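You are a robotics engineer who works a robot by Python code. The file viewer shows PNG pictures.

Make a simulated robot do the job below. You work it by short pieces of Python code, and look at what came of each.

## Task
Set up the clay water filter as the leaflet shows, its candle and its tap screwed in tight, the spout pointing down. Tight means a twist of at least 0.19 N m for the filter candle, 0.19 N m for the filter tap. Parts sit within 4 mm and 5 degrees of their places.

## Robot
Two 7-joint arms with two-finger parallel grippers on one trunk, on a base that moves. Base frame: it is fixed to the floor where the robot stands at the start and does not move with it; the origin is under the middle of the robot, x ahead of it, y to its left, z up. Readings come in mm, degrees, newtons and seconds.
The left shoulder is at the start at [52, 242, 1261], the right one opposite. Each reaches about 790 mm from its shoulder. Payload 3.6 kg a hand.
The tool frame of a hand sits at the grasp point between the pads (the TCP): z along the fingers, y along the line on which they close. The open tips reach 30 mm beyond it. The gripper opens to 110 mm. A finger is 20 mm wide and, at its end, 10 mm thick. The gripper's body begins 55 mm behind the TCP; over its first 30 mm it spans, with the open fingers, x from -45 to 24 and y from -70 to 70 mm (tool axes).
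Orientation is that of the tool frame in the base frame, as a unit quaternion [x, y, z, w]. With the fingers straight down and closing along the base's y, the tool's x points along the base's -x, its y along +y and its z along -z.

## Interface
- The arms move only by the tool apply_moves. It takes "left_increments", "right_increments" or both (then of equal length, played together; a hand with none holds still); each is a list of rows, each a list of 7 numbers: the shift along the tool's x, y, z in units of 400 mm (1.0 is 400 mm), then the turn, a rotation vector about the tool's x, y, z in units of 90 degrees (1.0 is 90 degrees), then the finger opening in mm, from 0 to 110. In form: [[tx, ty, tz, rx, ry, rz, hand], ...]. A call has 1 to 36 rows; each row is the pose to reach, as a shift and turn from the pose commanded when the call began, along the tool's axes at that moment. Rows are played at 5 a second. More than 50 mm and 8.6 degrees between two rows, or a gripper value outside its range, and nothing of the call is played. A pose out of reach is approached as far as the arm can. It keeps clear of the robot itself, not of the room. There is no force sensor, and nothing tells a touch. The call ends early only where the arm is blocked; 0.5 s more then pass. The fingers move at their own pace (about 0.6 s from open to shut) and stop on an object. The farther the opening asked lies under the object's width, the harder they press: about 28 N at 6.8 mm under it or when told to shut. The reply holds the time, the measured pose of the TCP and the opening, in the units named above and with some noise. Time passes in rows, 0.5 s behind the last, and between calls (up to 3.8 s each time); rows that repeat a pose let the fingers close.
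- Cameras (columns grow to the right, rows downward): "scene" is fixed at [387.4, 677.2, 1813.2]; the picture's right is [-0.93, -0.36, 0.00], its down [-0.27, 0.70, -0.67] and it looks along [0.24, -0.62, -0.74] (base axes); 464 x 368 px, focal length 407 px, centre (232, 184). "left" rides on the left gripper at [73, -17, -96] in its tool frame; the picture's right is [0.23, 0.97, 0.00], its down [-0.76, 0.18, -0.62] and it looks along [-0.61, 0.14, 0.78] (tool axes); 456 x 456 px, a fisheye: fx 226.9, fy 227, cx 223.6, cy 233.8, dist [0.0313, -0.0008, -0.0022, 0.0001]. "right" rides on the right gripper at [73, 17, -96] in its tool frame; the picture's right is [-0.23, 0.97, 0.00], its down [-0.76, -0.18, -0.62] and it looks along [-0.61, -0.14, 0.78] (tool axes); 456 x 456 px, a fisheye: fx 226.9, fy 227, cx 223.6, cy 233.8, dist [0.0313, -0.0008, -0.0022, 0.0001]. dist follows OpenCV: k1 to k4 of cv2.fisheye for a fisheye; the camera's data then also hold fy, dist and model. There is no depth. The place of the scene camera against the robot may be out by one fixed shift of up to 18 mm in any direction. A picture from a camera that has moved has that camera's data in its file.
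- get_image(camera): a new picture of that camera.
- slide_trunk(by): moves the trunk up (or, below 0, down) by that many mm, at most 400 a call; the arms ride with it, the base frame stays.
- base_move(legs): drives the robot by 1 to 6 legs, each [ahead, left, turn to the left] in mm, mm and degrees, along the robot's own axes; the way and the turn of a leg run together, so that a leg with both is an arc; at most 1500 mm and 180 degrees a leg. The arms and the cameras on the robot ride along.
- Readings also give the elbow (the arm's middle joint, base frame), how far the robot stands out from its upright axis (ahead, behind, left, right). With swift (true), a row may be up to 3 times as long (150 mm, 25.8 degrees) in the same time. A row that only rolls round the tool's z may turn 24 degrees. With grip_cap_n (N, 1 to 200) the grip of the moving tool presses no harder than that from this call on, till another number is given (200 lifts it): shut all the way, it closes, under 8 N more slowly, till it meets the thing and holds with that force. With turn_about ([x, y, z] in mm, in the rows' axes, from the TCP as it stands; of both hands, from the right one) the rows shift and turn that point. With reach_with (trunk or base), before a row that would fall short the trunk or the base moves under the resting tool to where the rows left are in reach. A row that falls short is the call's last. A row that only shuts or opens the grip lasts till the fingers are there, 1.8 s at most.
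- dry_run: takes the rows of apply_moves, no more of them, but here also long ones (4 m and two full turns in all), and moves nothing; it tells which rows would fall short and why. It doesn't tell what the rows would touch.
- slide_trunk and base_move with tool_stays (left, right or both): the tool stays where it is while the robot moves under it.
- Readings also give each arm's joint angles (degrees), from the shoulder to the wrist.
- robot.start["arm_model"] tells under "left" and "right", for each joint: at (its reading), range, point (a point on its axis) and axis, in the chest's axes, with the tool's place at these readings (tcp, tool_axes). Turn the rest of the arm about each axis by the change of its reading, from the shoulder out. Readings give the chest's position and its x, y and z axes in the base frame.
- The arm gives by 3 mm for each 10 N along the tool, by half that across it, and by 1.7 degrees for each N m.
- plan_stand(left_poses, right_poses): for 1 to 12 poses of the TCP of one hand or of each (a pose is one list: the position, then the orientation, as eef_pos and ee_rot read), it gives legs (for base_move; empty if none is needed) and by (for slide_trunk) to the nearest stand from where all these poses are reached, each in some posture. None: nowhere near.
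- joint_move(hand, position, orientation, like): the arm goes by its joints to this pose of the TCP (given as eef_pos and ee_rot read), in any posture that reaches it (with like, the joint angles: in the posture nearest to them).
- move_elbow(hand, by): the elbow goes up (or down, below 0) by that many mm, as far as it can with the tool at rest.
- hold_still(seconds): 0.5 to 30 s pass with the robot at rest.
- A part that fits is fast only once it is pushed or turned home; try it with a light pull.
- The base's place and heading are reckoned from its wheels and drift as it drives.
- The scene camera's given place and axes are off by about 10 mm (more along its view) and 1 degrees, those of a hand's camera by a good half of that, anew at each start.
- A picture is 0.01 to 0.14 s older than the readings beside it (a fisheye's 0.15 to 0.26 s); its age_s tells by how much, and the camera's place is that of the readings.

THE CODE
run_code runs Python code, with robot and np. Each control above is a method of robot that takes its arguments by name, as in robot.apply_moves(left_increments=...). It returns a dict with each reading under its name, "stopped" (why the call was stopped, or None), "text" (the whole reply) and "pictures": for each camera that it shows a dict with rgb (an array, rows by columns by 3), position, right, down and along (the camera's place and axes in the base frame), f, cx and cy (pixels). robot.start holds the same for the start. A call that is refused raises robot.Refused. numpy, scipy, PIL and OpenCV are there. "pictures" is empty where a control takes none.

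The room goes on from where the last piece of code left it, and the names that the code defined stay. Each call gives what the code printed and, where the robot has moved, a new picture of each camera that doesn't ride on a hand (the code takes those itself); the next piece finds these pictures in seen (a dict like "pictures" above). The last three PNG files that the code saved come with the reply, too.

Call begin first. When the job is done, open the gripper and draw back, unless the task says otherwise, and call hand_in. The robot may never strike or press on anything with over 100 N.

Request:
begin()

```text
The code runs in /workdir/runs/start0.
time_s: 0.0
left_eef_pos: [467.0, 90.1, 1289.9]
left_ee_rot: [-0.001, 1.0, -0.001, 0.0]
left_grip_width: 110.1
left_joint angles: [129.1, 20.5, -99.3, 81.4, 162.4, -121.0, 102.0]
left_elbow: [305.6, 325.3, 1424.9]
right_eef_pos: [340.9, -231.5, 1286.7]
right_ee_rot: [0.0, 1.0, 0.0, 0.0]
right_grip_width: 109.8
right_joint angles: [126.6, 53.7, -83.7, 117.9, -110.0, 138.1, -162.1]
right_elbow: [227.4, -478.1, 1371.1]
trunk travel left (down, up): [-376.0, 387.0]
robot x, y, heading: [-2.7, 0.2, -0.1]
stands out: [522.0, 270.0, 393.0, 541.0]
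chest position: [32.0, 0.3, 1261.8]
chest axes: [[0.9961, 0.0, -0.0885], [0.0, 1.0, 0.0001], [0.0885, -0.0001, 0.9961]]
at 0 s; pictures: scene
```

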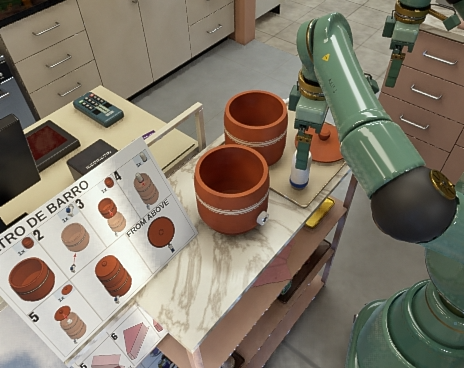

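```python
from PIL import Image
import cv2, json
print(robot.start.keys())
print(robot.start['arm_model'])
print(robot.start['text'])
P={}
for c in ['scene','left','right']:
    r=robot.get_image(camera=c)
    P[c]=r['pictures'][c]
    print({k:v for k,v in P[c].items() if k!='rgb'})
    im=Image.fromarray(P[c]['rgb']); 
    im.resize((im.width*3,im.height*3) if c=='scene' else (im.width*2,im.height*2),Image.LANCZOS).save(c+'.png')
```

```text
dict_keys(['stopped', 'text', 'time_s', 'left_eef_pos', 'left_ee_rot', 'left_grip_width', 'left_joint angles', 'left_elbow', 'right_eef_pos', 'right_ee_rot', 'right_grip_width', 'right_joint angles', 'right_elbow', 'trunk travel left (down, up)', 'robot x, y, heading', 'stands out', 'chest position', 'chest axes', 'pictures', 'arm_model'])
{'left': {'at': [129.07, 20.46, -99.32, 81.43, 162.41, -120.99, 102.01], 'range': [[-66.0, 170.0], [-23.0, 147.0], [-147.0, 147.0], [2.0, 144.0], [-164.0, 164.0], [-164.0, 164.0], [-172.0, 172.0]], 'point': [[19.4, 173.8, 0.2], [19.4, 241.8, 0.2], [87.5, 274.5, 55.5], [257.1, 323.9, 187.2], [320.1, 258.6, 220.3], [413.0, 89.8, 255.3], [417.9, 89.8, 200.6]], 'axis': [[0.0, -1.0, 0.0001], [-0.6306, 0.0001, 0.7761], [-0.7272, -0.3496, -0.5907], [0.5783, 0.1517, -0.8016], [-0.4742, 0.8621, -0.1789], [-0.8882, 0.1794, 0.423], [-0.0888, 0.0002, 0.9961]], 'slides': [False, False, False, False, False, False, False], 'tcp': [429.8, 89.7, 66.1], 'tool_axes': [[-0.9961, -0.0009, -0.0888], [-0.0009, 1.0, -0.0003], [0.0888, -0.0002, -0.9961]]}, 'right': {'at': [126.57, 53.75, -83.73, 117.89, -109.96, 138.12, -162.11], 'range': [[-66.0, 170.0], [-23.0, 147.0], [-147.0, 147.0], [2.0, 144.0], [-164.0, 164.0], [-164.0, 164.0], [-172.0, 172.0]], 'point': [[19.4, -173.6, 0.2], [19.4, -241.6, 0.2], [63.8, -317.1, 33.2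], [184.4, -476.1, 126.7], [231.2, -406.2, 174.4], [287.8, -230.5, 240.0], [292.7, -230.5, 185.2]], 'axis': [[0.0, -1.0, 0.0001], [0.5962, -0.0001, -0.8029], [0.4748, -0.8064, 0.3526], [-0.6633, -0.0645, 0.7456], [0.2892, 0.8968, 0.3348], [-0.221, 0.8239, -0.5219], [0.0884, -0.0002, -0.9961]], 'slides': [False, False, False, False, False, False, False], 'tcp': [304.6, -230.6, 50.7], 'tool_axes': [[-0.9961, -0.0003, -0.0885], [-0.0003, 1.0, -0.0002], [0.0884, -0.0002, -0.9961]]}}
time_s: 0.0
left_eef_pos: [467.0, 90.1, 1289.9]
left_ee_rot: [-0.001, 1.0, -0.001, 0.0]
left_grip_width: 110.1
left_joint angles: [129.1, 20.5, -99.3, 81.4, 162.4, -121.0, 102.0]
left_elbow: [305.6, 325.3, 1424.9]
right_eef_pos: [340.9, -231.5, 1286.7]
right_ee_rot: [0.0, 1.0, 0.0, 0.0]
right_grip_width: 109.8
right_joint angles: [126.6, 53.7, -83.7, 117.9, -110.0, 138.1, -162.1]
right_elbow: [227.4, -478.1, 1371.1]
trunk travel left (down, up): [-376.0, 387.0]
robot x, y, heading: [-2.7, 0.2, -0.1]
stands out: [522.0, 270.0, 393.0, 541.0]
chest position: [32.0, 0.3, 1261.8]
chest axes: [[0.9961, 0.0, -0.0885], [0.0, 1.0, 0.0001], [0.0885, -0.0001, 0.9961]]
{'position': array([ 387.4,  677.2, 1813.2]), 'right': array([-0.9335, -0.3586,  0.    ]), 'down': array([-0.2672,  0.6955, -0.667 ]), 'along': array([ 0.2392, -0.6227, -0.745 ]), 'f': 406.6, 'cx': 232.0, 'cy': 184.0, 'age_s': 0.032}
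{'position': array([ 395.4,   71.5, 1385.6]), 'right': array([-2.280e-01,  9.736e-01,  3.000e-04]), 'down': array([0.7618, 0.1783, 0.6229]), 'along': array([ 0.6064,  0.1422, -0.7823]), 'f': 226.9, 'cx': 223.6, 'cy': 233.8, 'fy': 227.0, 'dist': array([ 0.0313, -0.0008, -0.0022,  0.0001]), 'model': 'fisheye', 'age_s': 0.162}
{'position': array([ 267.2, -213.1, 1381.8]), 'right': array([2.275e-01, 9.738e-01, 4.000e-04]), 'down': array([ 0.7614, -0.1782,  0.6234]), 'along': array([ 0.6071, -0.1415, -0.7819]), 'f': 226.9, 'cx': 223.6, 'cy': 233.8, 'fy': 227.0, 'dist': array([ 0.0313, -0.0008, -0.0022,  0.0001]), 'model': 'fisheye', 'age_s': 0.232}
at 0 s; pictures: scene.png, left.png, right.png
```

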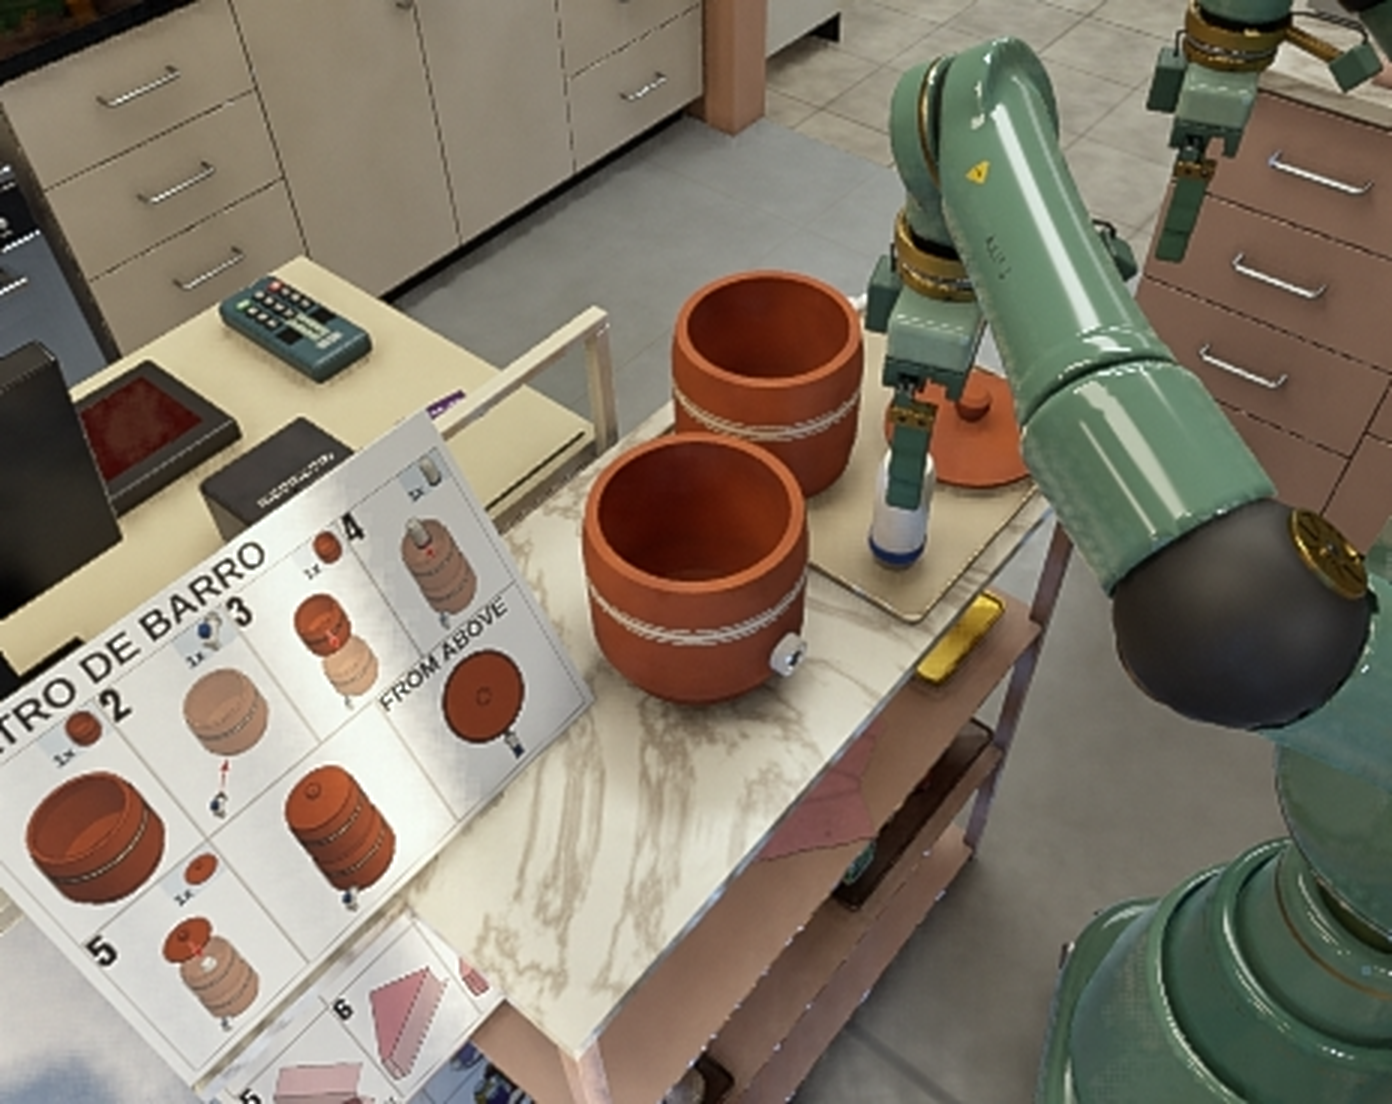

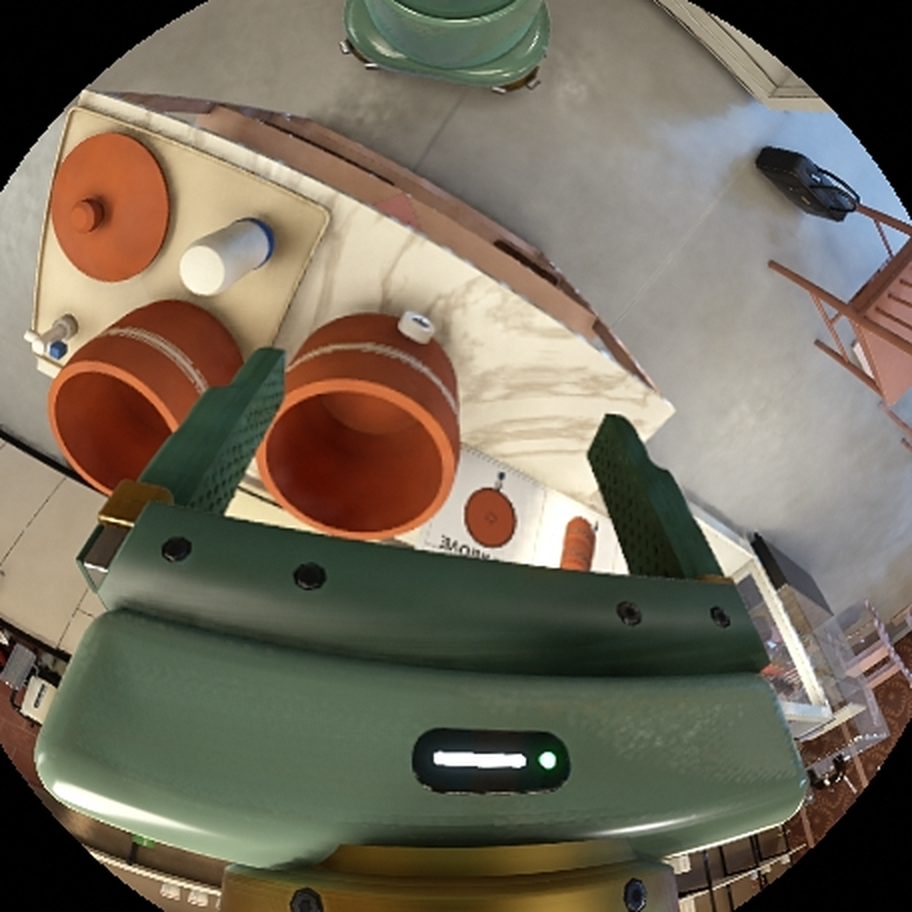

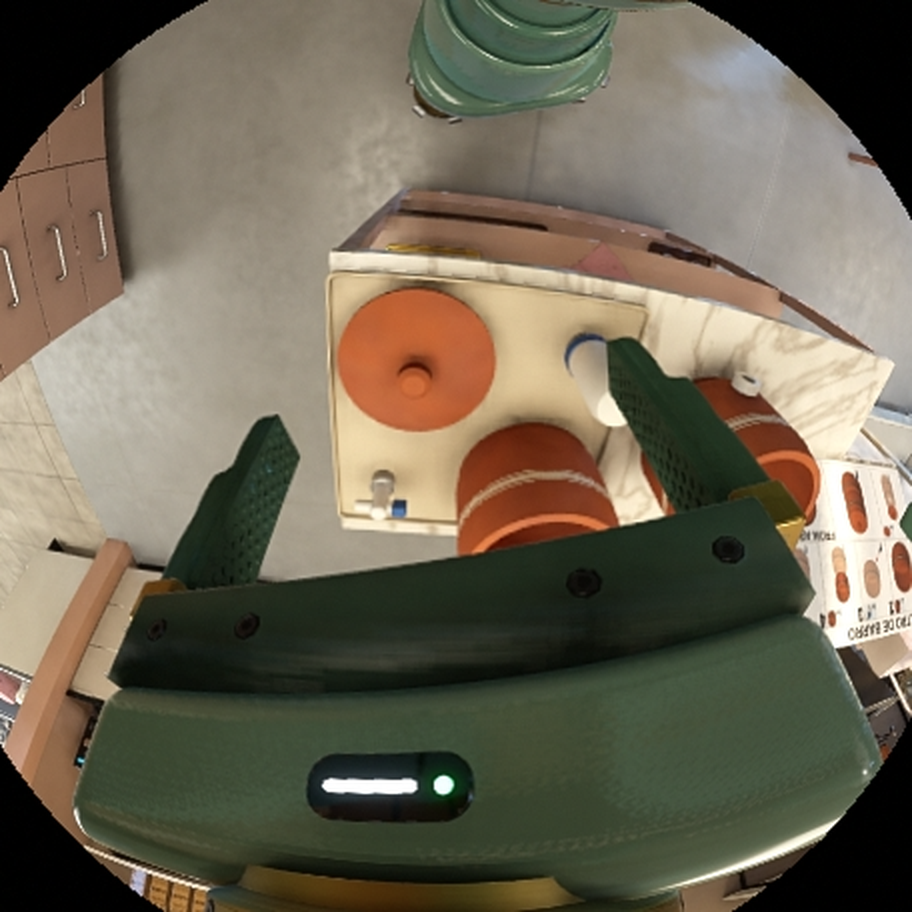

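```python
from scipy.spatial.transform import Rotation as Rot, Slerp
import time
np.set_printoptions(precision=1,suppress=True,linewidth=150)
ST=dict(robot.start)
def upd(r):
    for k,v in r.items():
        if k not in('pictures',): ST[k]=v
    return r
def pose(h):
    return np.array(ST[h+'_eef_pos'],float), Rot.from_quat(ST[h+'_ee_rot'])
def pic(c):
    r=robot.get_image(camera=c); upd(r); return r['pictures'][c]
def ray(p,u,v):
    x=(u-p['cx'])/p['f']; y=(v-p['cy'])/p.get('fy',p['f'])
    if p.get('model')=='fisheye':
        td=np.hypot(x,y); k=p['dist']; t=td
        for _ in range(20):
            t=t-(t*(1+k[0]*t**2+k[1]*t**4+k[2]*t**6+k[3]*t**8)-td)/(1+3*k[0]*t**2+5*k[1]*t**4+7*k[2]*t**6+9*k[3]*t**8)
        s=np.sin(t)/max(td,1e-9); d=np.array([x*s,y*s,np.cos(t)])
    else: d=np.array([x,y,1.])
    d=d[0]*np.array(p['right'])+d[1]*np.array(p['down'])+d[2]*np.array(p['along'])
    return np.array(p['position'],float),d/np.linalg.norm(d)
def proj(p,X):
    X=np.atleast_2d(X)-np.array(p['position'])
    x=X@np.array(p['right']);y=X@np.array(p['down']);z=X@np.array(p['along'])
    if p.get('model')=='fisheye':
        r=np.hypot(x,y); t=np.arctan2(r,z); k=p['dist']
        td=t*(1+k[0]*t**2+k[1]*t**4+k[2]*t**6+k[3]*t**8); s=td/np.maximum(r,1e-9)
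        return np.c_[p['cx']+p['f']*x*s,p['cy']+p['fy']*y*s]
    return np.c_[p['cx']+p['f']*x/z,p['cy']+p['f']*y/z]
def onz(p,u,v,z):
    o,d=ray(p,u,v); return o+d*(z-o[2])/d[2]
def tri(obs):
    A=np.zeros((3,3));b=np.zeros(3);R=[]
    for p,u,v in obs:
        o,d=ray(p,u,v);M=np.eye(3)-np.outer(d,d);A+=M;b+=M@o;R.append((o,M))
    X=np.linalg.solve(A,b)
    return X,[round(float(np.linalg.norm(M@(X-o))),1) for o,M in R]
def crop(p,box,s,name,grid=0):
    a=p['rgb'] if isinstance(p,dict) else p
    im=Image.fromarray(a).crop(box); im=im.resize((im.width*s,im.height*s),Image.BICUBIC)
    if grid:
        from PIL import ImageDraw
        d=ImageDraw.Draw(im)
        for u in range((box[0]//grid+1)*grid,box[2],grid):
            x=(u-box[0]+.5)*s; d.line([(x,0),(x,8)],fill='cyan'); d.text((x+2,8),str(u),fill='cyan')
        for v in range((box[1]//grid+1)*grid,box[3],grid):
            y=(v-box[1]+.5)*s; d.line([(0,y),(8,y)],fill='cyan'); d.text((10,y-5),str(v),fill='cyan')
    im.save(name)
def save(p,name,s=2): crop(p,(0,0,p['rgb'].shape[1],p['rgb'].shape[0]),s,name)
crop(P['scene'],(0,130,210,368),5,'a.png')
S0,L0,R0=P['scene'],P['left'],P['right']
print('lid knob',tri([(S0,973/3,402/3),(L0,86/2,214/2),(R0,413/2,380/2)]))
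print('socket',tri([(S0,794/3,657/3),(L0,419/2,322/2),(R0,749/2,381/2)]))
print('table corner near left',tri([(S0,578/3,1055/3),(L0,675/2,408/2),(R0,893/2,363/2)]))
print('table corner near right',tri([(L0,82/2,91/2),(R0,331/2,253/2)]))
print('tray corner',tri([(S0,915/3,620/3),(L0,330/2,210/2),(R0,646/2,307/2)]))
print('tap',tri([(L0,58/2,349/2),(R0,399/2,508/2)]))
```

```text
lid knob (array([ 466.7, -290.6,  985.7]), [12.6, 15.7, 6.1])
socket (array([535.5,  73.8, 988.9]), [4.8, 9.4, 6.2])
table corner near left (array([585.3, 413.3, 920.7]), [5.9, 8.5, 3.6])
table corner near right (array([ 336.5, -355.4,  902.4]), [5.3, 5.3])
tray corner (array([454.2, -35.5, 941.6]), [8.5, 13.9, 8.0])
tap (array([ 647.2, -365.8,  961.8]), [2.8, 2.8])
at 0 s; pictures: a.png
```

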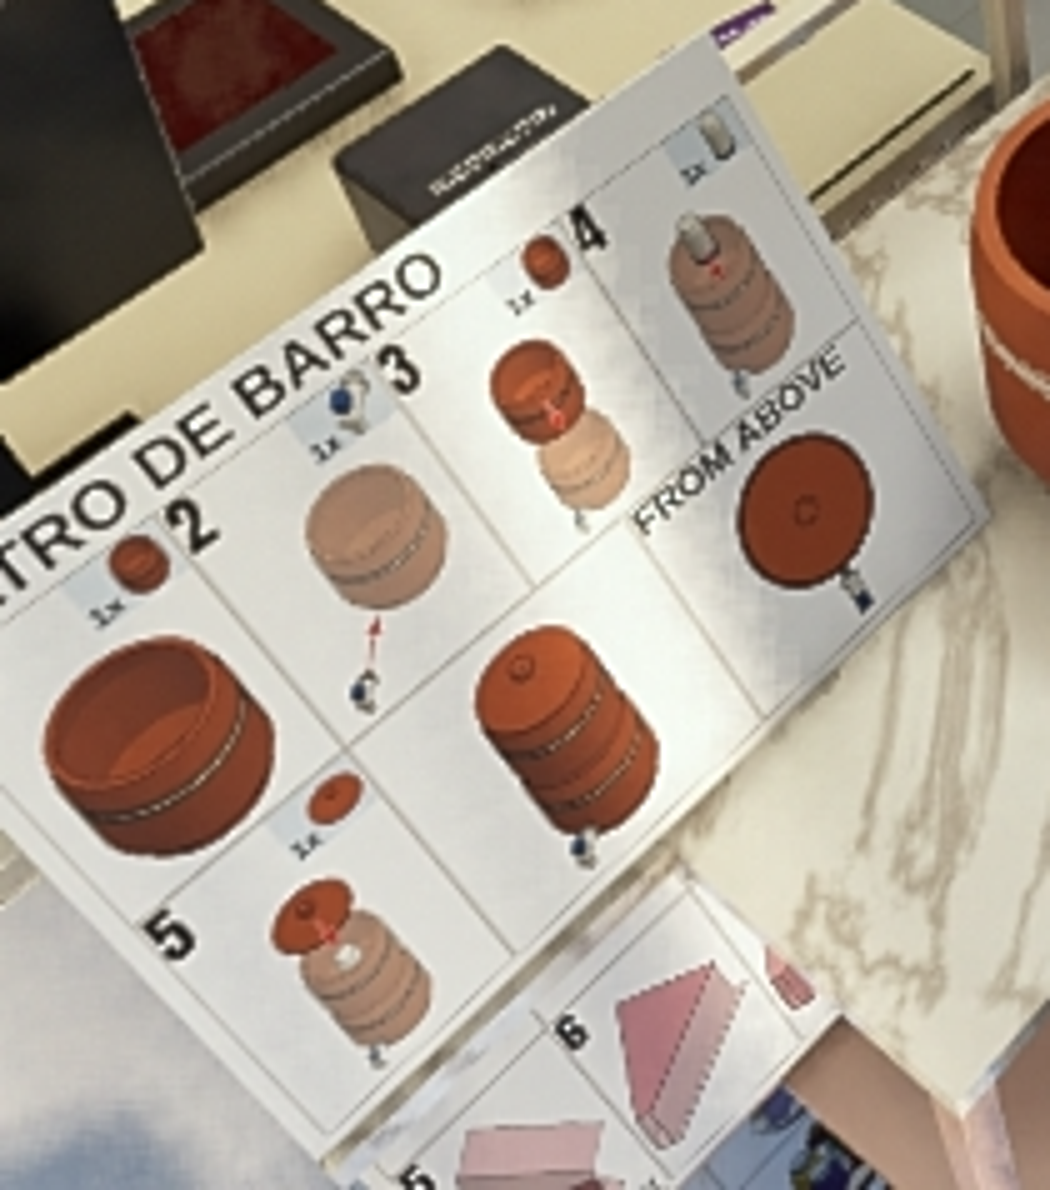

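```python
CMD={h:pose(h) for h in('left','right')}
GRIP={'left':110.,'right':110.}
DOWN=Rot.from_quat([0,1,0,0])
def Rz(a): return Rot.from_euler('z',a,degrees=True)
def Ry(a): return Rot.from_euler('y',a,degrees=True)
def Rx(a): return Rot.from_euler('x',a,degrees=True)
def frame(z,x=None,y=None):
    z=np.array(z,float);z/=np.linalg.norm(z)
    if x is not None:
        x=np.array(x,float);x-=z*(x@z);x/=np.linalg.norm(x);y=np.cross(z,x)
    else:
        y=np.array(y,float);y-=z*(y@z);y/=np.linalg.norm(y);x=np.cross(y,z)
    return Rot.from_matrix(np.c_[x,y,z])
def interp(p0,R0,p1,R1,ds=30,da=7.5):
    rv=(R0.inv()*R1).as_rotvec()
    n=max(1,int(np.ceil(max(np.linalg.norm(np.array(p1)-p0)/ds,np.degrees(np.linalg.norm(rv))/da))))
    return [(p0+(np.array(p1)-p0)*i/n,R0*Rot.from_rotvec(rv*i/n)) for i in range(1,n+1)]
def rows(h,poses,g):
    p0,R0=CMD[h]; out=[]
    for i,(p,R) in enumerate(poses):
        gg=g[i] if hasattr(g,'__len__') else g
        out.append([float(v) for v in list(R0.inv().apply(p-p0)/400)+list((R0.inv()*R).as_rotvec()/(np.pi/2))]+[float(gg)])
    return out
def stat(h):
    p,R=pose(h); pc,Rc=CMD[h]
    e=(R*Rc.inv()).as_rotvec(degrees=True)
    print(h,'pos',p,'err',p-pc,'rot err',e,'grip',ST[h+'_grip_width'],'J',np.array(ST[h+'_joint angles']).round().astype(int).tolist(),'t',ST['time_s'])
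def play(h,poses,g=None,quiet=False,**kw):
    if g is None:g=GRIP[h]
    k=0
    while k<len(poses):
        # chunks: limit in count and total angle
        n=min(36,len(poses)-k)
        for j in range(n):
            tot=sum(np.degrees((poses[k+i][1].inv()*(poses[k+i-1][1] if i else CMD[h][1])).magnitude()) for i in range(j+1))
            if tot>172: n=j;break
        ch=poses[k:k+n]; gg=g[k:k+n] if hasattr(g,'__len__') else g
        r=upd(robot.apply_moves(**{h+'_increments':rows(h,ch,gg)},**kw))
        GRIP[h]=gg[-1] if hasattr(gg,'__len__') else gg
        CMD[h]=(np.array(ch[-1][0],float),ch[-1][1]); k+=n
        if r['stopped'] or 'short' in r['text']:
            print('STOP',r['stopped'],'\n',r['text']); stat(h); CMD[h]=pose(h); return r
    if not quiet: stat(h)
    return r
def path(h,wps,ds=30,da=7.5):
    p0,R0=CMD[h]; out=[]
    for p,R in wps:
        p=p0 if p is None else np.array(p,float); R=R0 if R is None else R
        out+=interp(p0,R0,p,R,ds,da); p0,R0=p,R
    return out
def go(h,p=None,R=None,g=None,ds=30,da=7.5,**kw): return play(h,path(h,[(p,R)],ds,da),g,**kw)
def rel(h,d,**kw): return go(h,CMD[h][0]+np.array(d,float),**kw)
def grip(h,g,n=2,**kw): return play(h,[CMD[h]]*n,g,**kw)
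def dry(h,wps,ds=60,da=20):
    ps=path(h,wps,ds,da)
    r=robot.dry_run(**{h+'_increments':rows(h,ps[:36],GRIP[h])}); print(len(ps),'rows:',r['text']); return r
def sync():
    for h in('left','right'): CMD[h]=pose(h)
print(onz(S0,594/3,703/3,925),onz(S0,195/3,1090/3,925))
Rl=Rz(-5)*Ry(-35)*DOWN
print(Rl.as_matrix())
dry('left',[([560,330,1270],Rl)])
```

```text
[692.4 133.5 925. ] [818.8 533.  925. ]
[[-0.8  0.1  0.6]
 [ 0.1  1.  -0. ]
 [-0.6  0.  -0.8]]
5 rows: every row is in reach
at 0 s; pictures: scene
```

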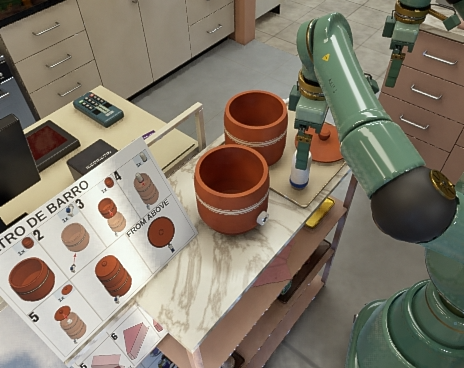

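```python
go('left',[660,340,1260],Rz(-15)*Ry(-30)*DOWN)
L1=pic('left'); 
crop(L1,(40,40,420,320),3,'a.png')
```

```text
left pos [ 658.4  339.8 1261.1] err [-1.6 -0.2  1.1] rot err [ 0.3  0.  -0.2] grip 110.1 J [106, 40, -76, 58, 115, -99, 33] t 2.9
at 3 s; pictures: scene, a.png
```

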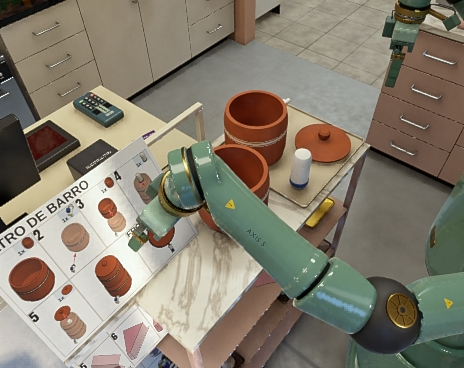

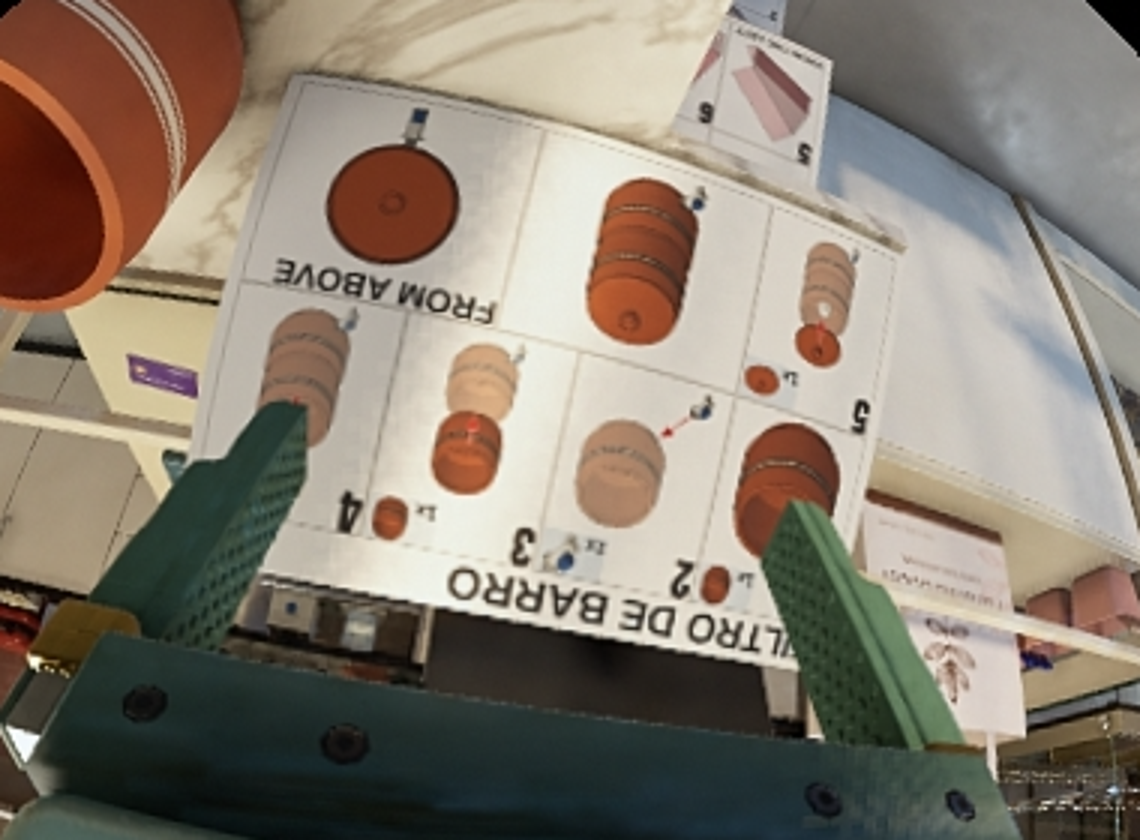

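```python
VIEWS={'left':[],'right':[]}
def snap(h,n=3,keep=True):
    ps=[];qs=[];ims=[]
    for i in range(n):
        p=pic(h); a,b=pose(h); ps.append(a); qs.append(b.as_quat()); ims.append(p['rgb'].astype(float))
    p=dict(p); p['rgb']=np.mean(ims,0).round().astype(np.uint8)
    p['tp']=np.mean(ps,0); p['tR']=Rot.from_quat(qs).mean(); p['hand']=h
    p['lastp'],p['lastR']=a,b
    p['spread']=np.std(ps,0)
    if keep: VIEWS[h].append(p)
    return p
def mont(ps,name,s=1,cols=3):
    ims=[p['rgb'] if isinstance(p,dict) else p for p in ps]
    while len(ims)%cols: ims.append(np.zeros_like(ims[0]))
    a=np.vstack([np.hstack(ims[i:i+cols]) for i in range(0,len(ims),cols)])
    im=Image.fromarray(a); im.resize((int(im.width*s),int(im.height*s)),Image.BICUBIC).save(name)
for p,R in [([600,250,1230],Rz(-15)*DOWN),([620,220,1220],Rz(-60)*DOWN),([640,60,1230],Rz(-18)*DOWN),([520,80,1230],Rz(10)*Ry(-15)*DOWN),([480,150,1200],Rz(-35)*Ry(-20)*DOWN),([450,110,1130],Rz(-18)*Ry(-25)*DOWN)]:
    go('left',p,R); v=snap('left'); print(v['spread'])
mont(VIEWS['left'],'a.png')
```

```text
left pos [ 599.8  249.1 1230.2] err [-0.2 -0.9  0.2] rot err [-0.  -0.2 -0.1] grip 110.1 J [111, 24, -89, 49, 145, -132, 59] t 4.2
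[0. 0. 0.]
left pos [ 619.4  219.7 1221.6] err [-0.6 -0.3  1.6] rot err [ 0.  -0.2 -0.2] grip 110.1 J [106, 15, -77, 37, 136, -138, 14] t 6.5
[0. 0. 0.]
STOP None 
 time_s: 7.6
left_eef_pos: [625.6, 148.4, 1225.7]
left_ee_rot: [0.351, 0.936, 0.0, -0.001]
left_grip_width: 110.1
left_joint angles: [109.0, -3.2, -79.8, 12.2, 133.4, -134.0, 24.3]
left_elbow: [350.1, 198.0, 1340.2]
left hand out of reach, approached as far as the arm can: row 3 (row 3: the arm is stretched; short by 9.0 mm and 2.0 degrees)
right_eef_pos: [342.1, -229.9, 1285.2]
right_ee_rot: [0.0, 1.0, 0.0, -0.001]
right_grip_width: 109.8
right_joint angles: [126.5, 53.7, -83.8, 117.9, -110.0, 138.0, -162.1]
right_elbow: [228.2, -475.2, 1371.1]
left joints allow a turn about the tool's z of: [200.0, -150.0]
trunk travel left (down, up): [-376.0, 387.0]
robot x, y, heading: [-2.7, 0.2, -0.1]
stands out: [684.0, 270.0, 298.0, 541.0]
chest position: [31.9, 0.8, 1262.2]
chest axes: [[0.9961, 0.0001, -0.0883], [-0.0001, 1.0, -0.0004], [0.0883, 0.0004, 0.9961]]
left pos [ 625.6  148.4 1225.7] err [-14.4  88.4  -4.3] rot err [  0.    0.1 -23.1] grip 110.1 J [109, -3, -80, 12, 133, -134, 24] t 7.6
[0. 0. 0.]
left pos [ 522.5   81.  1229.2] err [ 2.5  1.  -0.8] rot err [ 0.1 -0.2 -0.2] grip 110.1 J [116, 20, -91, 86, 132, -114, 113] t 9.7
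[0. 0. 0.]
left pos [ 481.7  150.6 1199. ] err [ 1.7  0.6 -1. ] rot err [ 0.2 -0.5 -0.6] grip 110.1 J [100, 43, -75, 109, 124, -108, 66] t 11.5
[0. 0. 0.]
left pos [ 451.7  113.2 1127. ] err [ 1.7  3.2 -3. ] rot err [-0.2 -0.3 -0.4] grip 110.1 J [96, 40, -82, 122, 104, -103, 97] t 12.6
[0. 0. 0.]
at 13 s; pictures: scene, a.png
```

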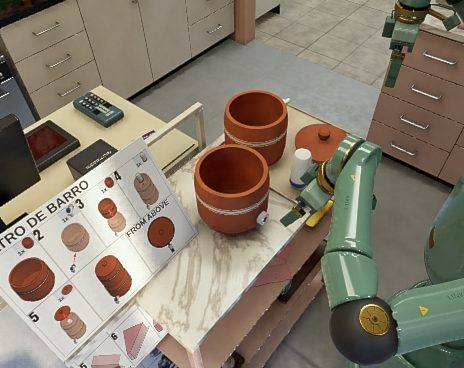

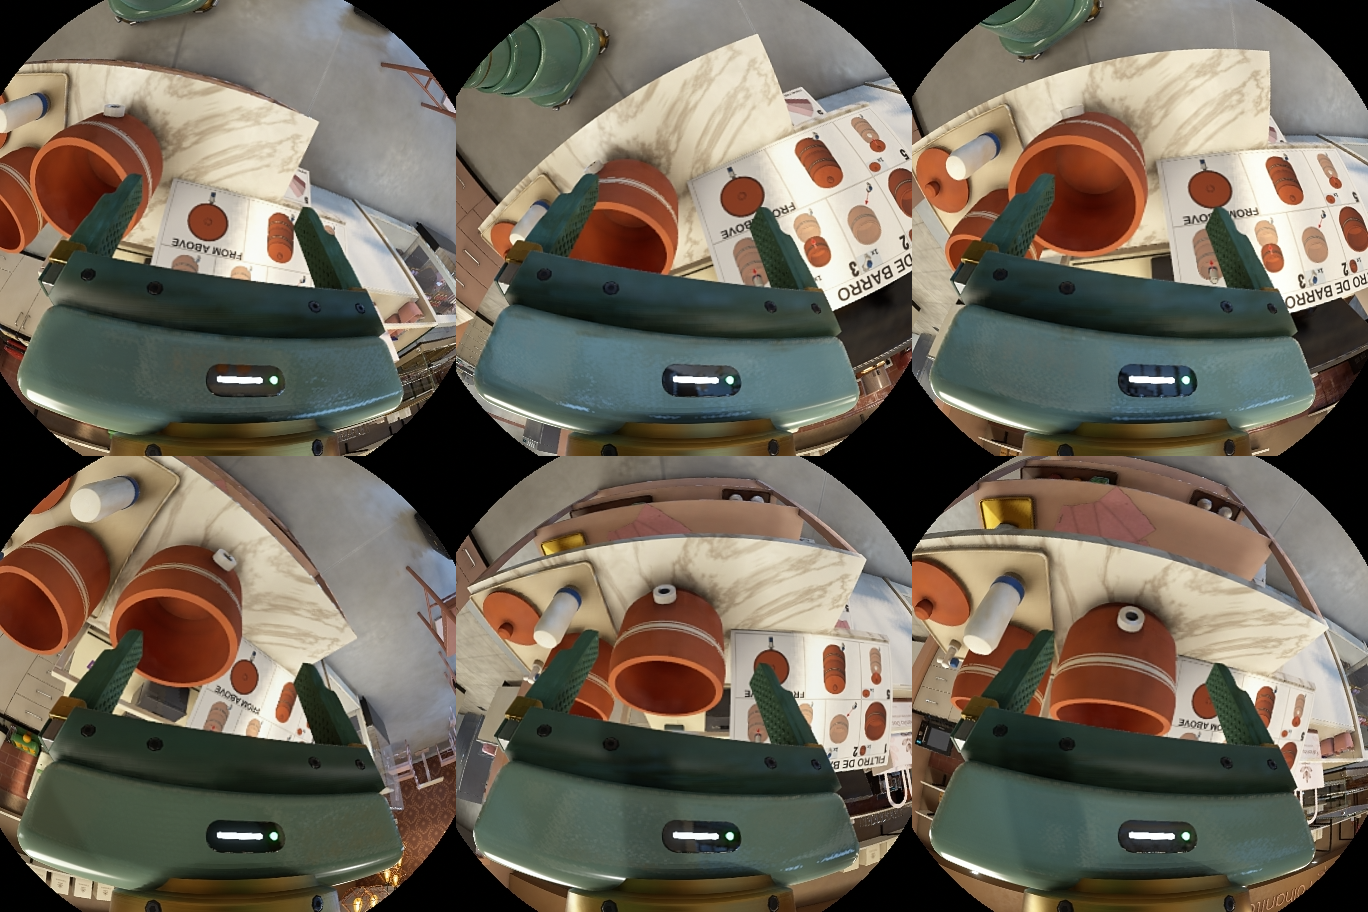

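```python
for i in range(6):
    upd(robot.hold_still(seconds=0.5)); stat('left'); stat('right')
a=pic('left');b=pic('left')
print(np.abs(a['rgb'].astype(int)-b['rgb']).mean(), a['position'],b['position'],a['age_s'],b['age_s'],ST['time_s'])
p,R=pose('left'); print(R.inv().apply(a['position']-p), np.round(R.inv().apply(np.array([a['right'],a['down'],a['along']]))*1000))
print(np.abs(a['rgb'].astype(int)-VIEWS['left'][-1]['rgb']).mean())
```

```text
left pos [ 452.2  113.  1127.5] err [ 2.2  3.  -2.5] rot err [-0.1 -0.3 -0.4] grip 110.1 J [96, 40, -82, 122, 104, -103, 96] t 13.1
right pos [ 342.1 -230.3 1285.1] err [ 1.2  1.2 -1.6] rot err [0.  0.1 0. ] grip 109.8 J [127, 54, -84, 118, -110, 139, -162] t 13.1
left pos [ 452.3  112.2 1126.4] err [ 2.3  2.2 -3.6] rot err [-0.1 -0.3 -0.4] grip 110.1 J [96, 40, -82, 122, 104, -103, 96] t 13.6
right pos [ 342.1 -230.4 1285.1] err [ 1.2  1.1 -1.6] rot err [0.  0.1 0. ] grip 109.8 J [127, 54, -84, 118, -110, 139, -162] t 13.6
left pos [ 452.3  112.2 1126.4] err [ 2.3  2.2 -3.6] rot err [-0.1 -0.3 -0.4] grip 110.1 J [96, 40, -82, 122, 104, -103, 96] t 14.1
right pos [ 342.  -230.4 1285.1] err [ 1.1  1.1 -1.6] rot err [0.  0.1 0. ] grip 109.8 J [127, 54, -84, 118, -110, 139, -162] t 14.1
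left pos [ 452.3  112.2 1126.4] err [ 2.3  2.2 -3.6] rot err [-0.1 -0.3 -0.4] grip 110.1 J [96, 40, -82, 122, 104, -103, 96] t 14.6
right pos [ 342.  -230.4 1285.1] err [ 1.1  1.1 -1.6] rot err [0.  0.1 0. ] grip 109.8 J [127, 54, -84, 118, -110, 139, -162] t 14.6
left pos [ 452.3  112.2 1126.4] err [ 2.3  2.2 -3.6] rot err [-0.1 -0.3 -0.4] grip 110.1 J [96, 40, -82, 122, 104, -103, 96] t 15.1
right pos [ 342.  -230.4 1285.1] err [ 1.1  1.1 -1.6] rot err [0.  0.1 0. ] grip 109.8 J [127, 54, -84, 118, -110, 139, -162] t 15.1
left pos [ 452.3  112.2 1126.4] err [ 2.3  2.2 -3.6] rot err [-0.1 -0.3 -0.4] grip 110.1 J [96, 40, -82, 122, 104, -103, 96] t 15.6
right pos [ 342.  -230.4 1285.1] err [ 1.1  1.1 -1.6] rot err [0.  0.1 0. ] grip 109.8 J [127, 54, -84, 118, -110, 139, -162] t 15.6
0.8768563404124345 [ 346.2  127.6 1182.9] [ 346.2  127.6 1182.9] 0.177 0.177 15.6
[ 71.3 -18.9 -96.2] [[ 225.  974.    0.]
 [-763.  177. -622.]
 [-606.  140.  783.]]
6.2879956653329225
at 16 s; pictures: scene
```

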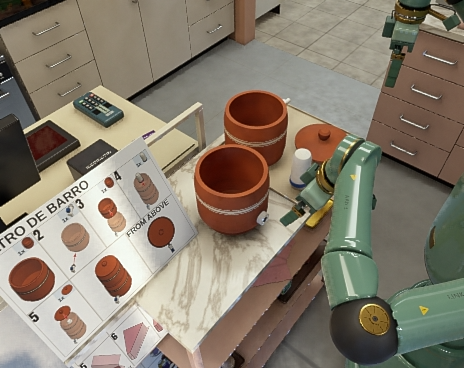

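```python
def camR(p): return Rot.from_matrix(np.c_[p['right'],p['down'],p['along']])
np.set_printoptions(precision=2)
for v in VIEWS['left']:
    print(v['tR'].inv().apply(v['position']-v['tp']), (v['tR'].inv()*camR(v)).as_rotvec(degrees=True))
np.set_printoptions(precision=1)
def snap(h,wait=True,keep=True):
    if wait: upd(robot.hold_still(seconds=0.5))
    p=dict(pic(h)); p['tp'],p['tR']=pose(h); p['hand']=h; p['cmd']=CMD[h]; p['J']=ST[h+'_joint angles']
    if keep: VIEWS[h].append(p)
    return p
VIEWS['left']=[]
for p,R in [([450,110,1130],Rz(-18)*Ry(-25)*DOWN),([440,200,1080],Rz(-50)*Ry(-35)*DOWN),([520,250,1100],Rz(-20)*DOWN),([560,300,1150],Rz(20)*DOWN),([560,150,1230],Rz(-18)*Ry(-15)*DOWN),([520,50,1230],Rz(-50)*Ry(-15)*DOWN),([520,200,1230],Rz(-90)*DOWN),([450,330,1250],Rz(-30)*Ry(-10)*DOWN)]:
    go('left',p,R); v=snap('left')
mont(VIEWS['left'],'a.png',cols=3)
```

```text
[ 71.86 -16.28 -95.89] [-32.51 -25.77  73.87]
[ 71.63 -16.6  -96.1 ] [-32.33 -25.76  73.75]
[ 69.25 -16.28 -95.96] [-32.47 -25.95  73.88]
[ 72.71 -17.49 -95.37] [-32.39 -25.73  73.86]
[ 71.83 -16.98 -95.91] [-32.42 -25.7   73.67]
[ 70.88 -19.19 -93.64] [-32.71 -25.77  73.81]
left pos [ 452.3  112.2 1126.4] err [ 2.3  2.2 -3.6] rot err [-0.1 -0.3 -0.4] grip 110.1 J [96, 40, -82, 122, 104, -103, 96] t 15.9
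left pos [ 441.7  202.6 1076.5] err [ 1.7  2.6 -3.5] rot err [-0.1 -0.3 -0.1] grip 110.1 J [73, 66, -70, 127, 97, -71, 29] t 17.8
left pos [ 521.2  251.1 1098.9] err [ 1.2  1.1 -1.1] rot err [-0.2 -0.2 -0. ] grip 110.1 J [97, 44, -87, 89, 129, -116, 64] t 20.2
left pos [ 563.5  301.2 1150.4] err [3.5 1.2 0.4] rot err [-0.1 -0.5 -0.2] grip 110.1 J [106, 41, -94, 73, 136, -118, 91] t 22.4
left pos [ 560.8  150.6 1230. ] err [0.8 0.6 0. ] rot err [ 0.2 -0.3 -0.3] grip 110.1 J [109, 30, -83, 82, 129, -114, 72] t 24.6
left pos [ 521.8   50.  1228.3] err [ 1.8  0.  -1.7] rot err [ 0.1 -0.5 -0.3] grip 110.1 J [106, 20, -76, 83, 132, -114, 52] t 26.5
left pos [ 520.6  201.7 1229. ] err [ 0.6  1.7 -1. ] rot err [ 0.2 -0.2 -0.3] grip 110.1 J [105, 33, -77, 81, 150, -141, 14] t 29.2
left pos [ 452.5  330.7 1249.1] err [ 2.5  0.7 -0.9] rot err [-0.2 -0.2 -0.3] grip 110.1 J [116, 63, -85, 102, 147, -126, 56] t 32.7
at 33 s; pictures: scene, a.png
```

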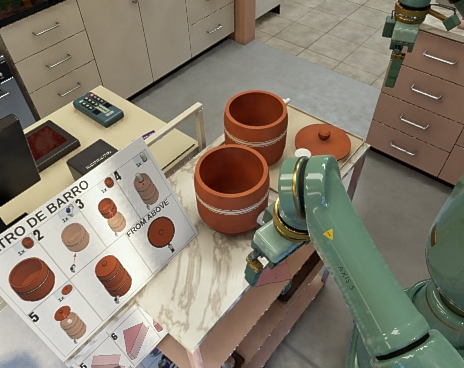

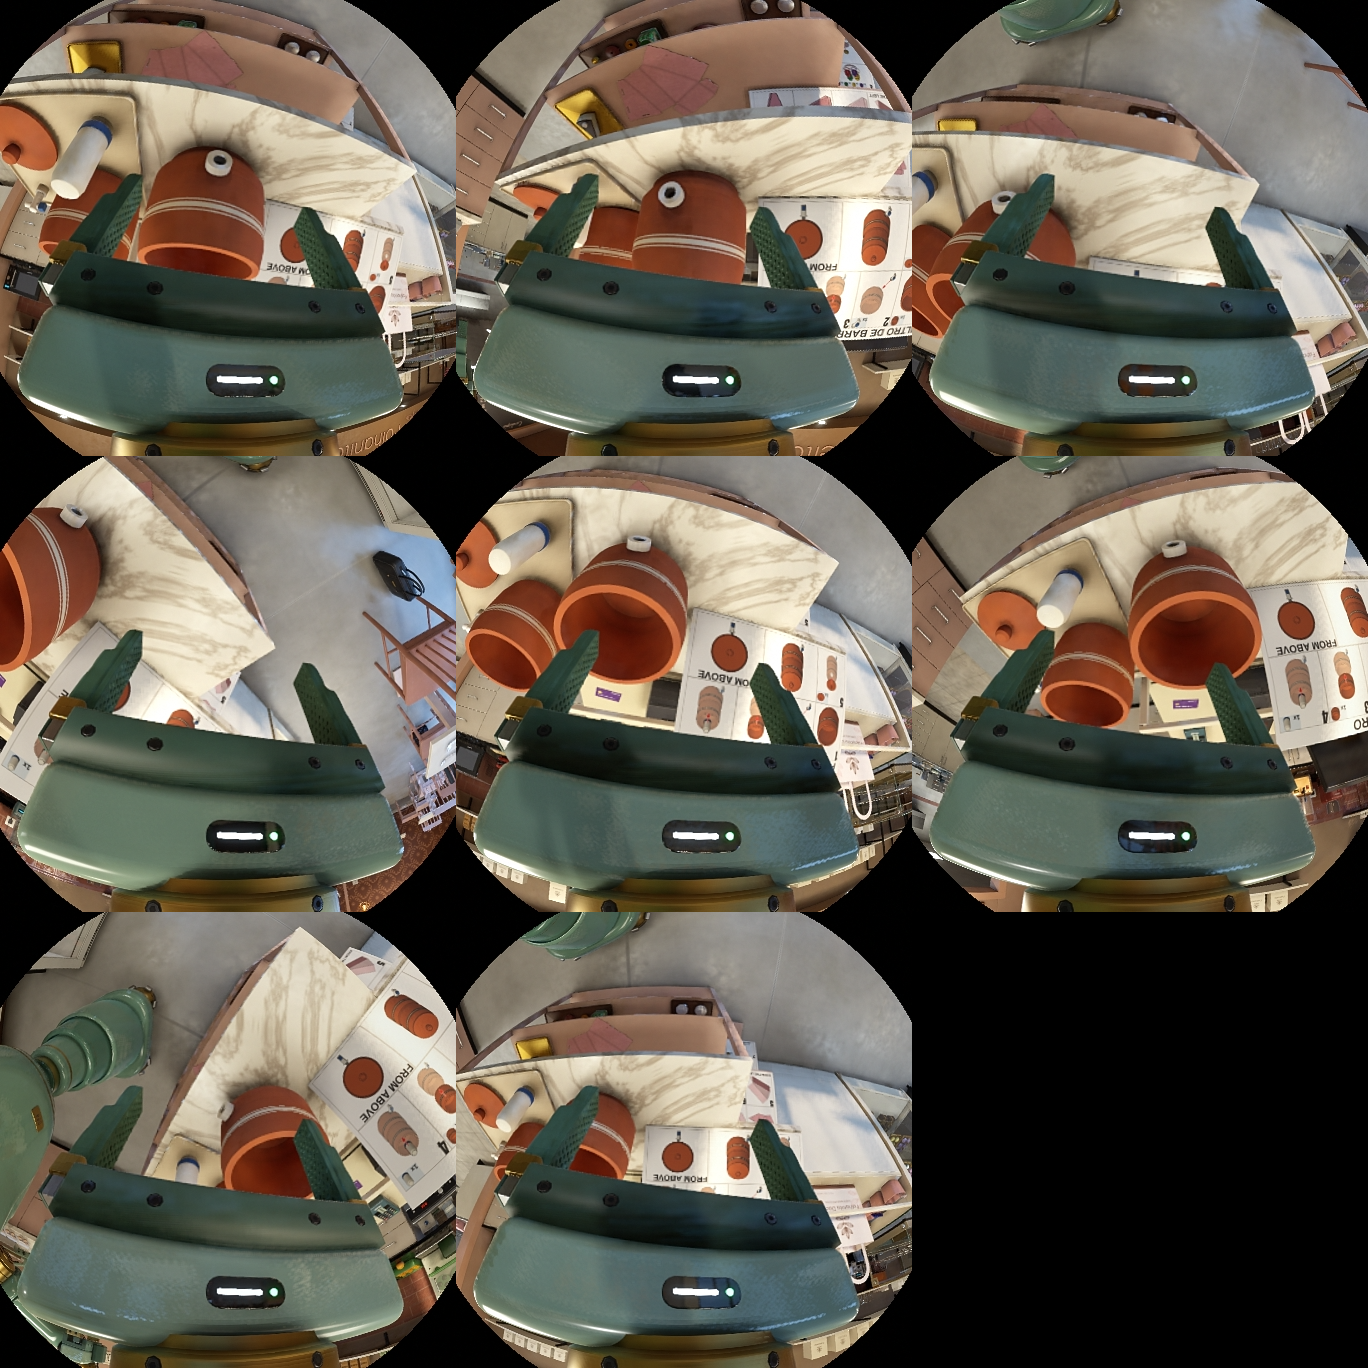

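```python
go('left',[380,380,1250])
for p,R in [([500,-200,1230],Rz(-18)*DOWN),([640,-170,1230],Rz(0)*Ry(-10)*DOWN),([560,0,1230],Rz(10)*Ry(-15)*DOWN),([460,40,1150],Rz(-5)*Ry(-25)*DOWN),([460,-100,1200],Rz(40)*Ry(-10)*DOWN),([480,-330,1150],Rz(40)*Ry(-15)*DOWN),([600,-400,1120],Rz(20)*Ry(-10)*DOWN),([600,-380,1100],Rz(-18)*Ry(-10)*DOWN),([560,-330,1150],Rz(-50)*Ry(-10)*DOWN)]:
    go('right',p,R); v=snap('right')
mont(VIEWS['right'],'a.png',cols=3)
np.set_printoptions(precision=2)
for h in VIEWS:
  for v in VIEWS[h]:
    print(h,v['tR'].inv().apply(v['position']-v['tp']), (v['tR'].inv()*camR(v)).as_rotvec(degrees=True), v['cmd'][1].inv().apply(v['position']-v['cmd'][0]),(v['cmd'][1].inv()*camR(v)).as_rotvec(degrees=True))
np.set_printoptions(precision=1)
```

```text
left pos [ 383.8  381.3 1248.9] err [ 3.8  1.3 -1.1] rot err [-0.2 -0.2 -0.3] grip 110.1 J [120, 78, -85, 113, 154, -132, 56] t 34.4
right pos [ 500.7 -199.6 1226.7] err [ 0.7  0.4 -3.3] rot err [0.  0.  0.1] grip 109.8 J [115, 36, -92, 87, -119, 126, -155] t 36.2
STOP None 
 time_s: 38.6
left_eef_pos: [383.4, 380.9, 1247.5]
left_ee_rot: [0.26, 0.962, -0.024, 0.086]
left_grip_width: 110.1
left_joint angles: [119.4, 77.6, -84.9, 112.9, 153.6, -131.4, 56.4]
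left_elbow: [134.5, 540.5, 1307.9]
right_eef_pos: [600.4, -176.5, 1228.0]
right_ee_rot: [0.046, 0.997, 0.001, 0.06]
right_grip_width: 109.8
right_joint angles: [121.6, 19.6, -112.6, 59.3, -99.3, 105.0, -172.5]
right_elbow: [325.8, -320.4, 1392.4]
right hand out of reach, approached as far as the arm can: row 4 (row 4: joint 7 at its end (1 is at the shoulder); short by 13.0 mm and 2.0 degrees)
right joints allow a turn about the tool's z of: [350.0, 0.0]
trunk travel left (down, up): [-380.0, 383.0]
robot x, y, heading: [-2.7, 0.2, -0.1]
stands out: [638.0, 270.0, 606.0, 398.0]
chest position: [30.6, 0.2, 1267.9]
chest axes: [[0.9964, 0.0, -0.085], [0.0, 1.0, 0.0001], [0.085, -0.0001, 0.9964]]
right pos [ 600.4 -176.5 1228. ] err [-39.6  -6.5  -2. ] rot err [ 0.6  3.1 -5.2] grip 109.8 J [122, 20, -113, 59, -99, 105, -172] t 38.6
right pos [ 558.9   -2.6 1231.4] err [-1.1 -2.6  1.4] rot err [-0.2 -0.5 -0.2] grip 109.8 J [122, 5, -105, 66, -101, 96, -160] t 41.5
right pos [ 458.9   38.5 1150.9] err [-1.1 -1.5  0.9] rot err [-0.2 -0.7 -0.2] grip 109.8 J [121, 3, -107, 98, -118, 90, -107] t 43.5
STOP None 
 time_s: 45.9
left_eef_pos: [383.3, 380.8, 1247.4]
left_ee_rot: [0.26, 0.962, -0.024, 0.086]
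left_grip_width: 110.1
left_joint angles: [119.1, 77.7, -84.9, 112.9, 153.3, -131.1, 56.2]
left_elbow: [133.7, 540.1, 1312.2]
right_eef_pos: [459.5, -94.9, 1196.8]
right_ee_rot: [-0.312, 0.945, 0.027, 0.094]
right_grip_width: 109.8
right_joint angles: [132.6, 27.4, -116.2, 103.9, -87.6, 79.8, -172.3]
right_elbow: [286.0, -361.4, 1434.8]
right hand out of reach, approached as far as the arm can: row 7 (row 7: joint 7 at its end (1 is at the shoulder); short by 8.0 mm and 3.0 degrees)
right joints allow a turn about the tool's z of: [360.0, 0.0]
trunk travel left (down, up): [-380.0, 383.0]
robot x, y, heading: [-2.7, 0.2, -0.1]
stands out: [510.0, 270.0, 606.0, 433.0]
chest position: [31.3, -0.2, 1268.4]
chest axes: [[0.9964, 0.0, -0.0843], [0.0, 1.0, 0.0002], [0.0843, -0.0002, 0.9964]]
right pos [ 459.5  -94.9 1196.8] err [-0.5  5.1 -3.2] rot err [ 0.4 -1.2 -3.5] grip 109.8 J [133, 27, -116, 104, -88, 80, -172] t 45.9
STOP None 
 time_s: 47.0
left_eef_pos: [383.3, 380.8, 1247.6]
left_ee_rot: [0.26, 0.962, -0.024, 0.086]
left_grip_width: 110.1
left_joint angles: [119.2, 77.7, -84.9, 112.9, 153.3, -131.1, 56.2]
left_elbow: [135.2, 539.6, 1311.4]
right_eef_pos: [461.5, -99.2, 1197.7]
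right_ee_rot: [-0.311, 0.945, 0.026, 0.099]
right_grip_width: 109.8
right_joint angles: [132.7, 28.4, -116.4, 104.5, -88.2, 79.4, -172.3]
right_elbow: [285.9, -368.3, 1431.4]
right hand out of reach, approached as far as the arm can: row 1 (row 1: joint 7 at its end (1 is at the shoulder); short by 22.0 mm and 1.0 degrees)
right joints allow a turn about the tool's z of: [350.0, 0.0]
trunk travel left (down, up): [-380.0, 383.0]
robot x, y, heading: [-2.7, 0.2, -0.1]
stands out: [512.0, 270.0, 606.0, 438.0]
chest position: [31.3, -0.1, 1268.3]
chest axes: [[0.9964, 0.0, -0.0843], [0.0, 1.0, 0.0001], [0.0843, -0.0001, 0.9964]]
right pos [ 461.5  -99.2 1197.7] err [-18.5 230.8  47.7] rot err [-2.6  2.1 -3.7] grip 109.8 J [133, 28, -116, 104, -88, 79, -172] t 47.0
STOP None 
 time_s: 48.1
left_eef_pos: [383.2, 381.2, 1247.5]
left_ee_rot: [0.26, 0.962, -0.024, 0.086]
left_grip_width: 110.1
left_joint angles: [119.2, 77.7, -84.9, 112.9, 153.3, -131.2, 56.2]
left_elbow: [135.2, 539.6, 1311.4]
right_eef_pos: [462.9, -103.4, 1196.2]
right_ee_rot: [-0.308, 0.946, 0.026, 0.098]
right_grip_width: 109.8
right_joint angles: [132.6, 28.9, -116.8, 104.5, -88.4, 79.4, -172.4]
right_elbow: [283.4, -370.3, 1432.9]
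right hand out of reach, approached as far as the arm can: row 1 (row 1: joint 7 at its end (1 is at the shoulder); short by 22.0 mm and 1.0 degrees)
right joints allow a turn about the tool's z of: [350.0, 0.0]
trunk travel left (down, up): [-380.0, 383.0]
robot x, y, heading: [-2.7, 0.2, -0.1]
stands out: [514.0, 270.0, 606.0, 440.0]
chest position: [31.2, 0.2, 1268.3]
chest axes: [[0.9964, 0.0, -0.0842], [0.0, 1.0, -0.0002], [0.0842, 0.0002, 0.9964]]
right pos [ 462.9 -103.4 1196.2] err [-137.1  296.6   76.2] rot err [ 0.2 -1.7 16. ] grip 109.8 J [133, 29, -117, 104, -88, 79, -172] t 48.1
right pos [ 599.6 -378.8 1098.8] err [-0.4  1.2 -1.2] rot err [-0.   0.  -0.1] grip 109.8 J [117, 41, -129, 67, -94, 80, -166] t 51.3
right pos [ 558.2 -332.2 1149.2] err [-1.8 -2.2 -0.8] rot err [ 0.   0.1 -0.3] grip 109.8 J [125, 41, -125, 80, -104, 94, -126] t 53.3
left [ 71.29 -18.89 -96.16] [-32.38 -25.78  73.89] [ 72.04 -15.34 -91.96] [-32.36 -26.25  74.12]
left [ 71.56 -16.89 -95.86] [-32.43 -25.85  73.69] [ 73.93 -13.98 -93.76] [-32.64 -25.8   73.93]
left [ 71.79 -16.78 -95.98] [-32.57 -25.75  73.82] [ 72.03 -15.25 -94.3 ] [-32.83 -26.21  73.84]
left [ 72.89 -17.92 -95.13] [-32.51 -25.79  73.85] [ 70.   -17.19 -94.9 ] [-32.48 -26.43  73.95]
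left [ 70.7  -16.9  -95.05] [-32.58 -25.8   73.65] [ 70.4  -16.44 -95.27] [-32.7  -25.91  74.01]
left [ 72.74 -16.39 -96.83] [-32.64 -25.63  73.78] [ 71.6  -15.57 -94.45] [-32.97 -25.95  74.03]
left [ 72.41 -16.41 -94.96] [-32.52 -25.78  73.81] [ 74.  -15.9 -94.3] [-32.51 -25.53  74.24]
left [ 72.99 -17.68 -95.77] [-32.52 -25.76  73.73] [ 71.83 -15.31 -94.31] [-32.53 -26.12  73.87]
right [ 74.46  16.35 -96.2 ] [-27.46 -34.39  98.52] [ 73.71  17.16 -92.7 ] [-27.48 -34.37  98.47]
right [ 74.47  16.89 -97.08] [-27.52 -34.61  98.7 ] [ 74.78  16.56 -97.62] [-27.52 -34.61  98.7 ]
right [ 72.85  18.21 -95.84] [-27.31 -34.37  98.79] [ 74.65  16.63 -96.92] [-27.44 -35.    98.71]
right [ 73.86  17.9  -95.63] [-27.48 -34.46  98.76] [ 74.63  16.73 -96.15] [-27.7  -34.98  98.74]
right [ 73.07  18.49 -96.09] [-27.4  -34.46  98.8 ] [ 72.74  18.66 -96.44] [-27.4  -34.46  98.8 ]
right [ 72.38  17.75 -96.04] [-27.48 -34.33  98.63] [ 72.4   18.17 -96.26] [-27.48 -34.33  98.63]
right [ 72.41  17.69 -95.75] [-27.43 -34.52  98.78] [ 72.78  17.54 -96.34] [-27.43 -34.52  98.78]
right [ 73.69  16.3  -96.24] [-27.33 -34.31  98.78] [ 74.87  17.48 -94.94] [-27.4  -34.41  98.77]
right [ 72.8   18.31 -97.33] [-27.29 -34.56  98.85] [ 72.36  15.29 -96.84] [-27.31 -34.46  98.89]
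at 54 s; pictures: scene, a.png
```

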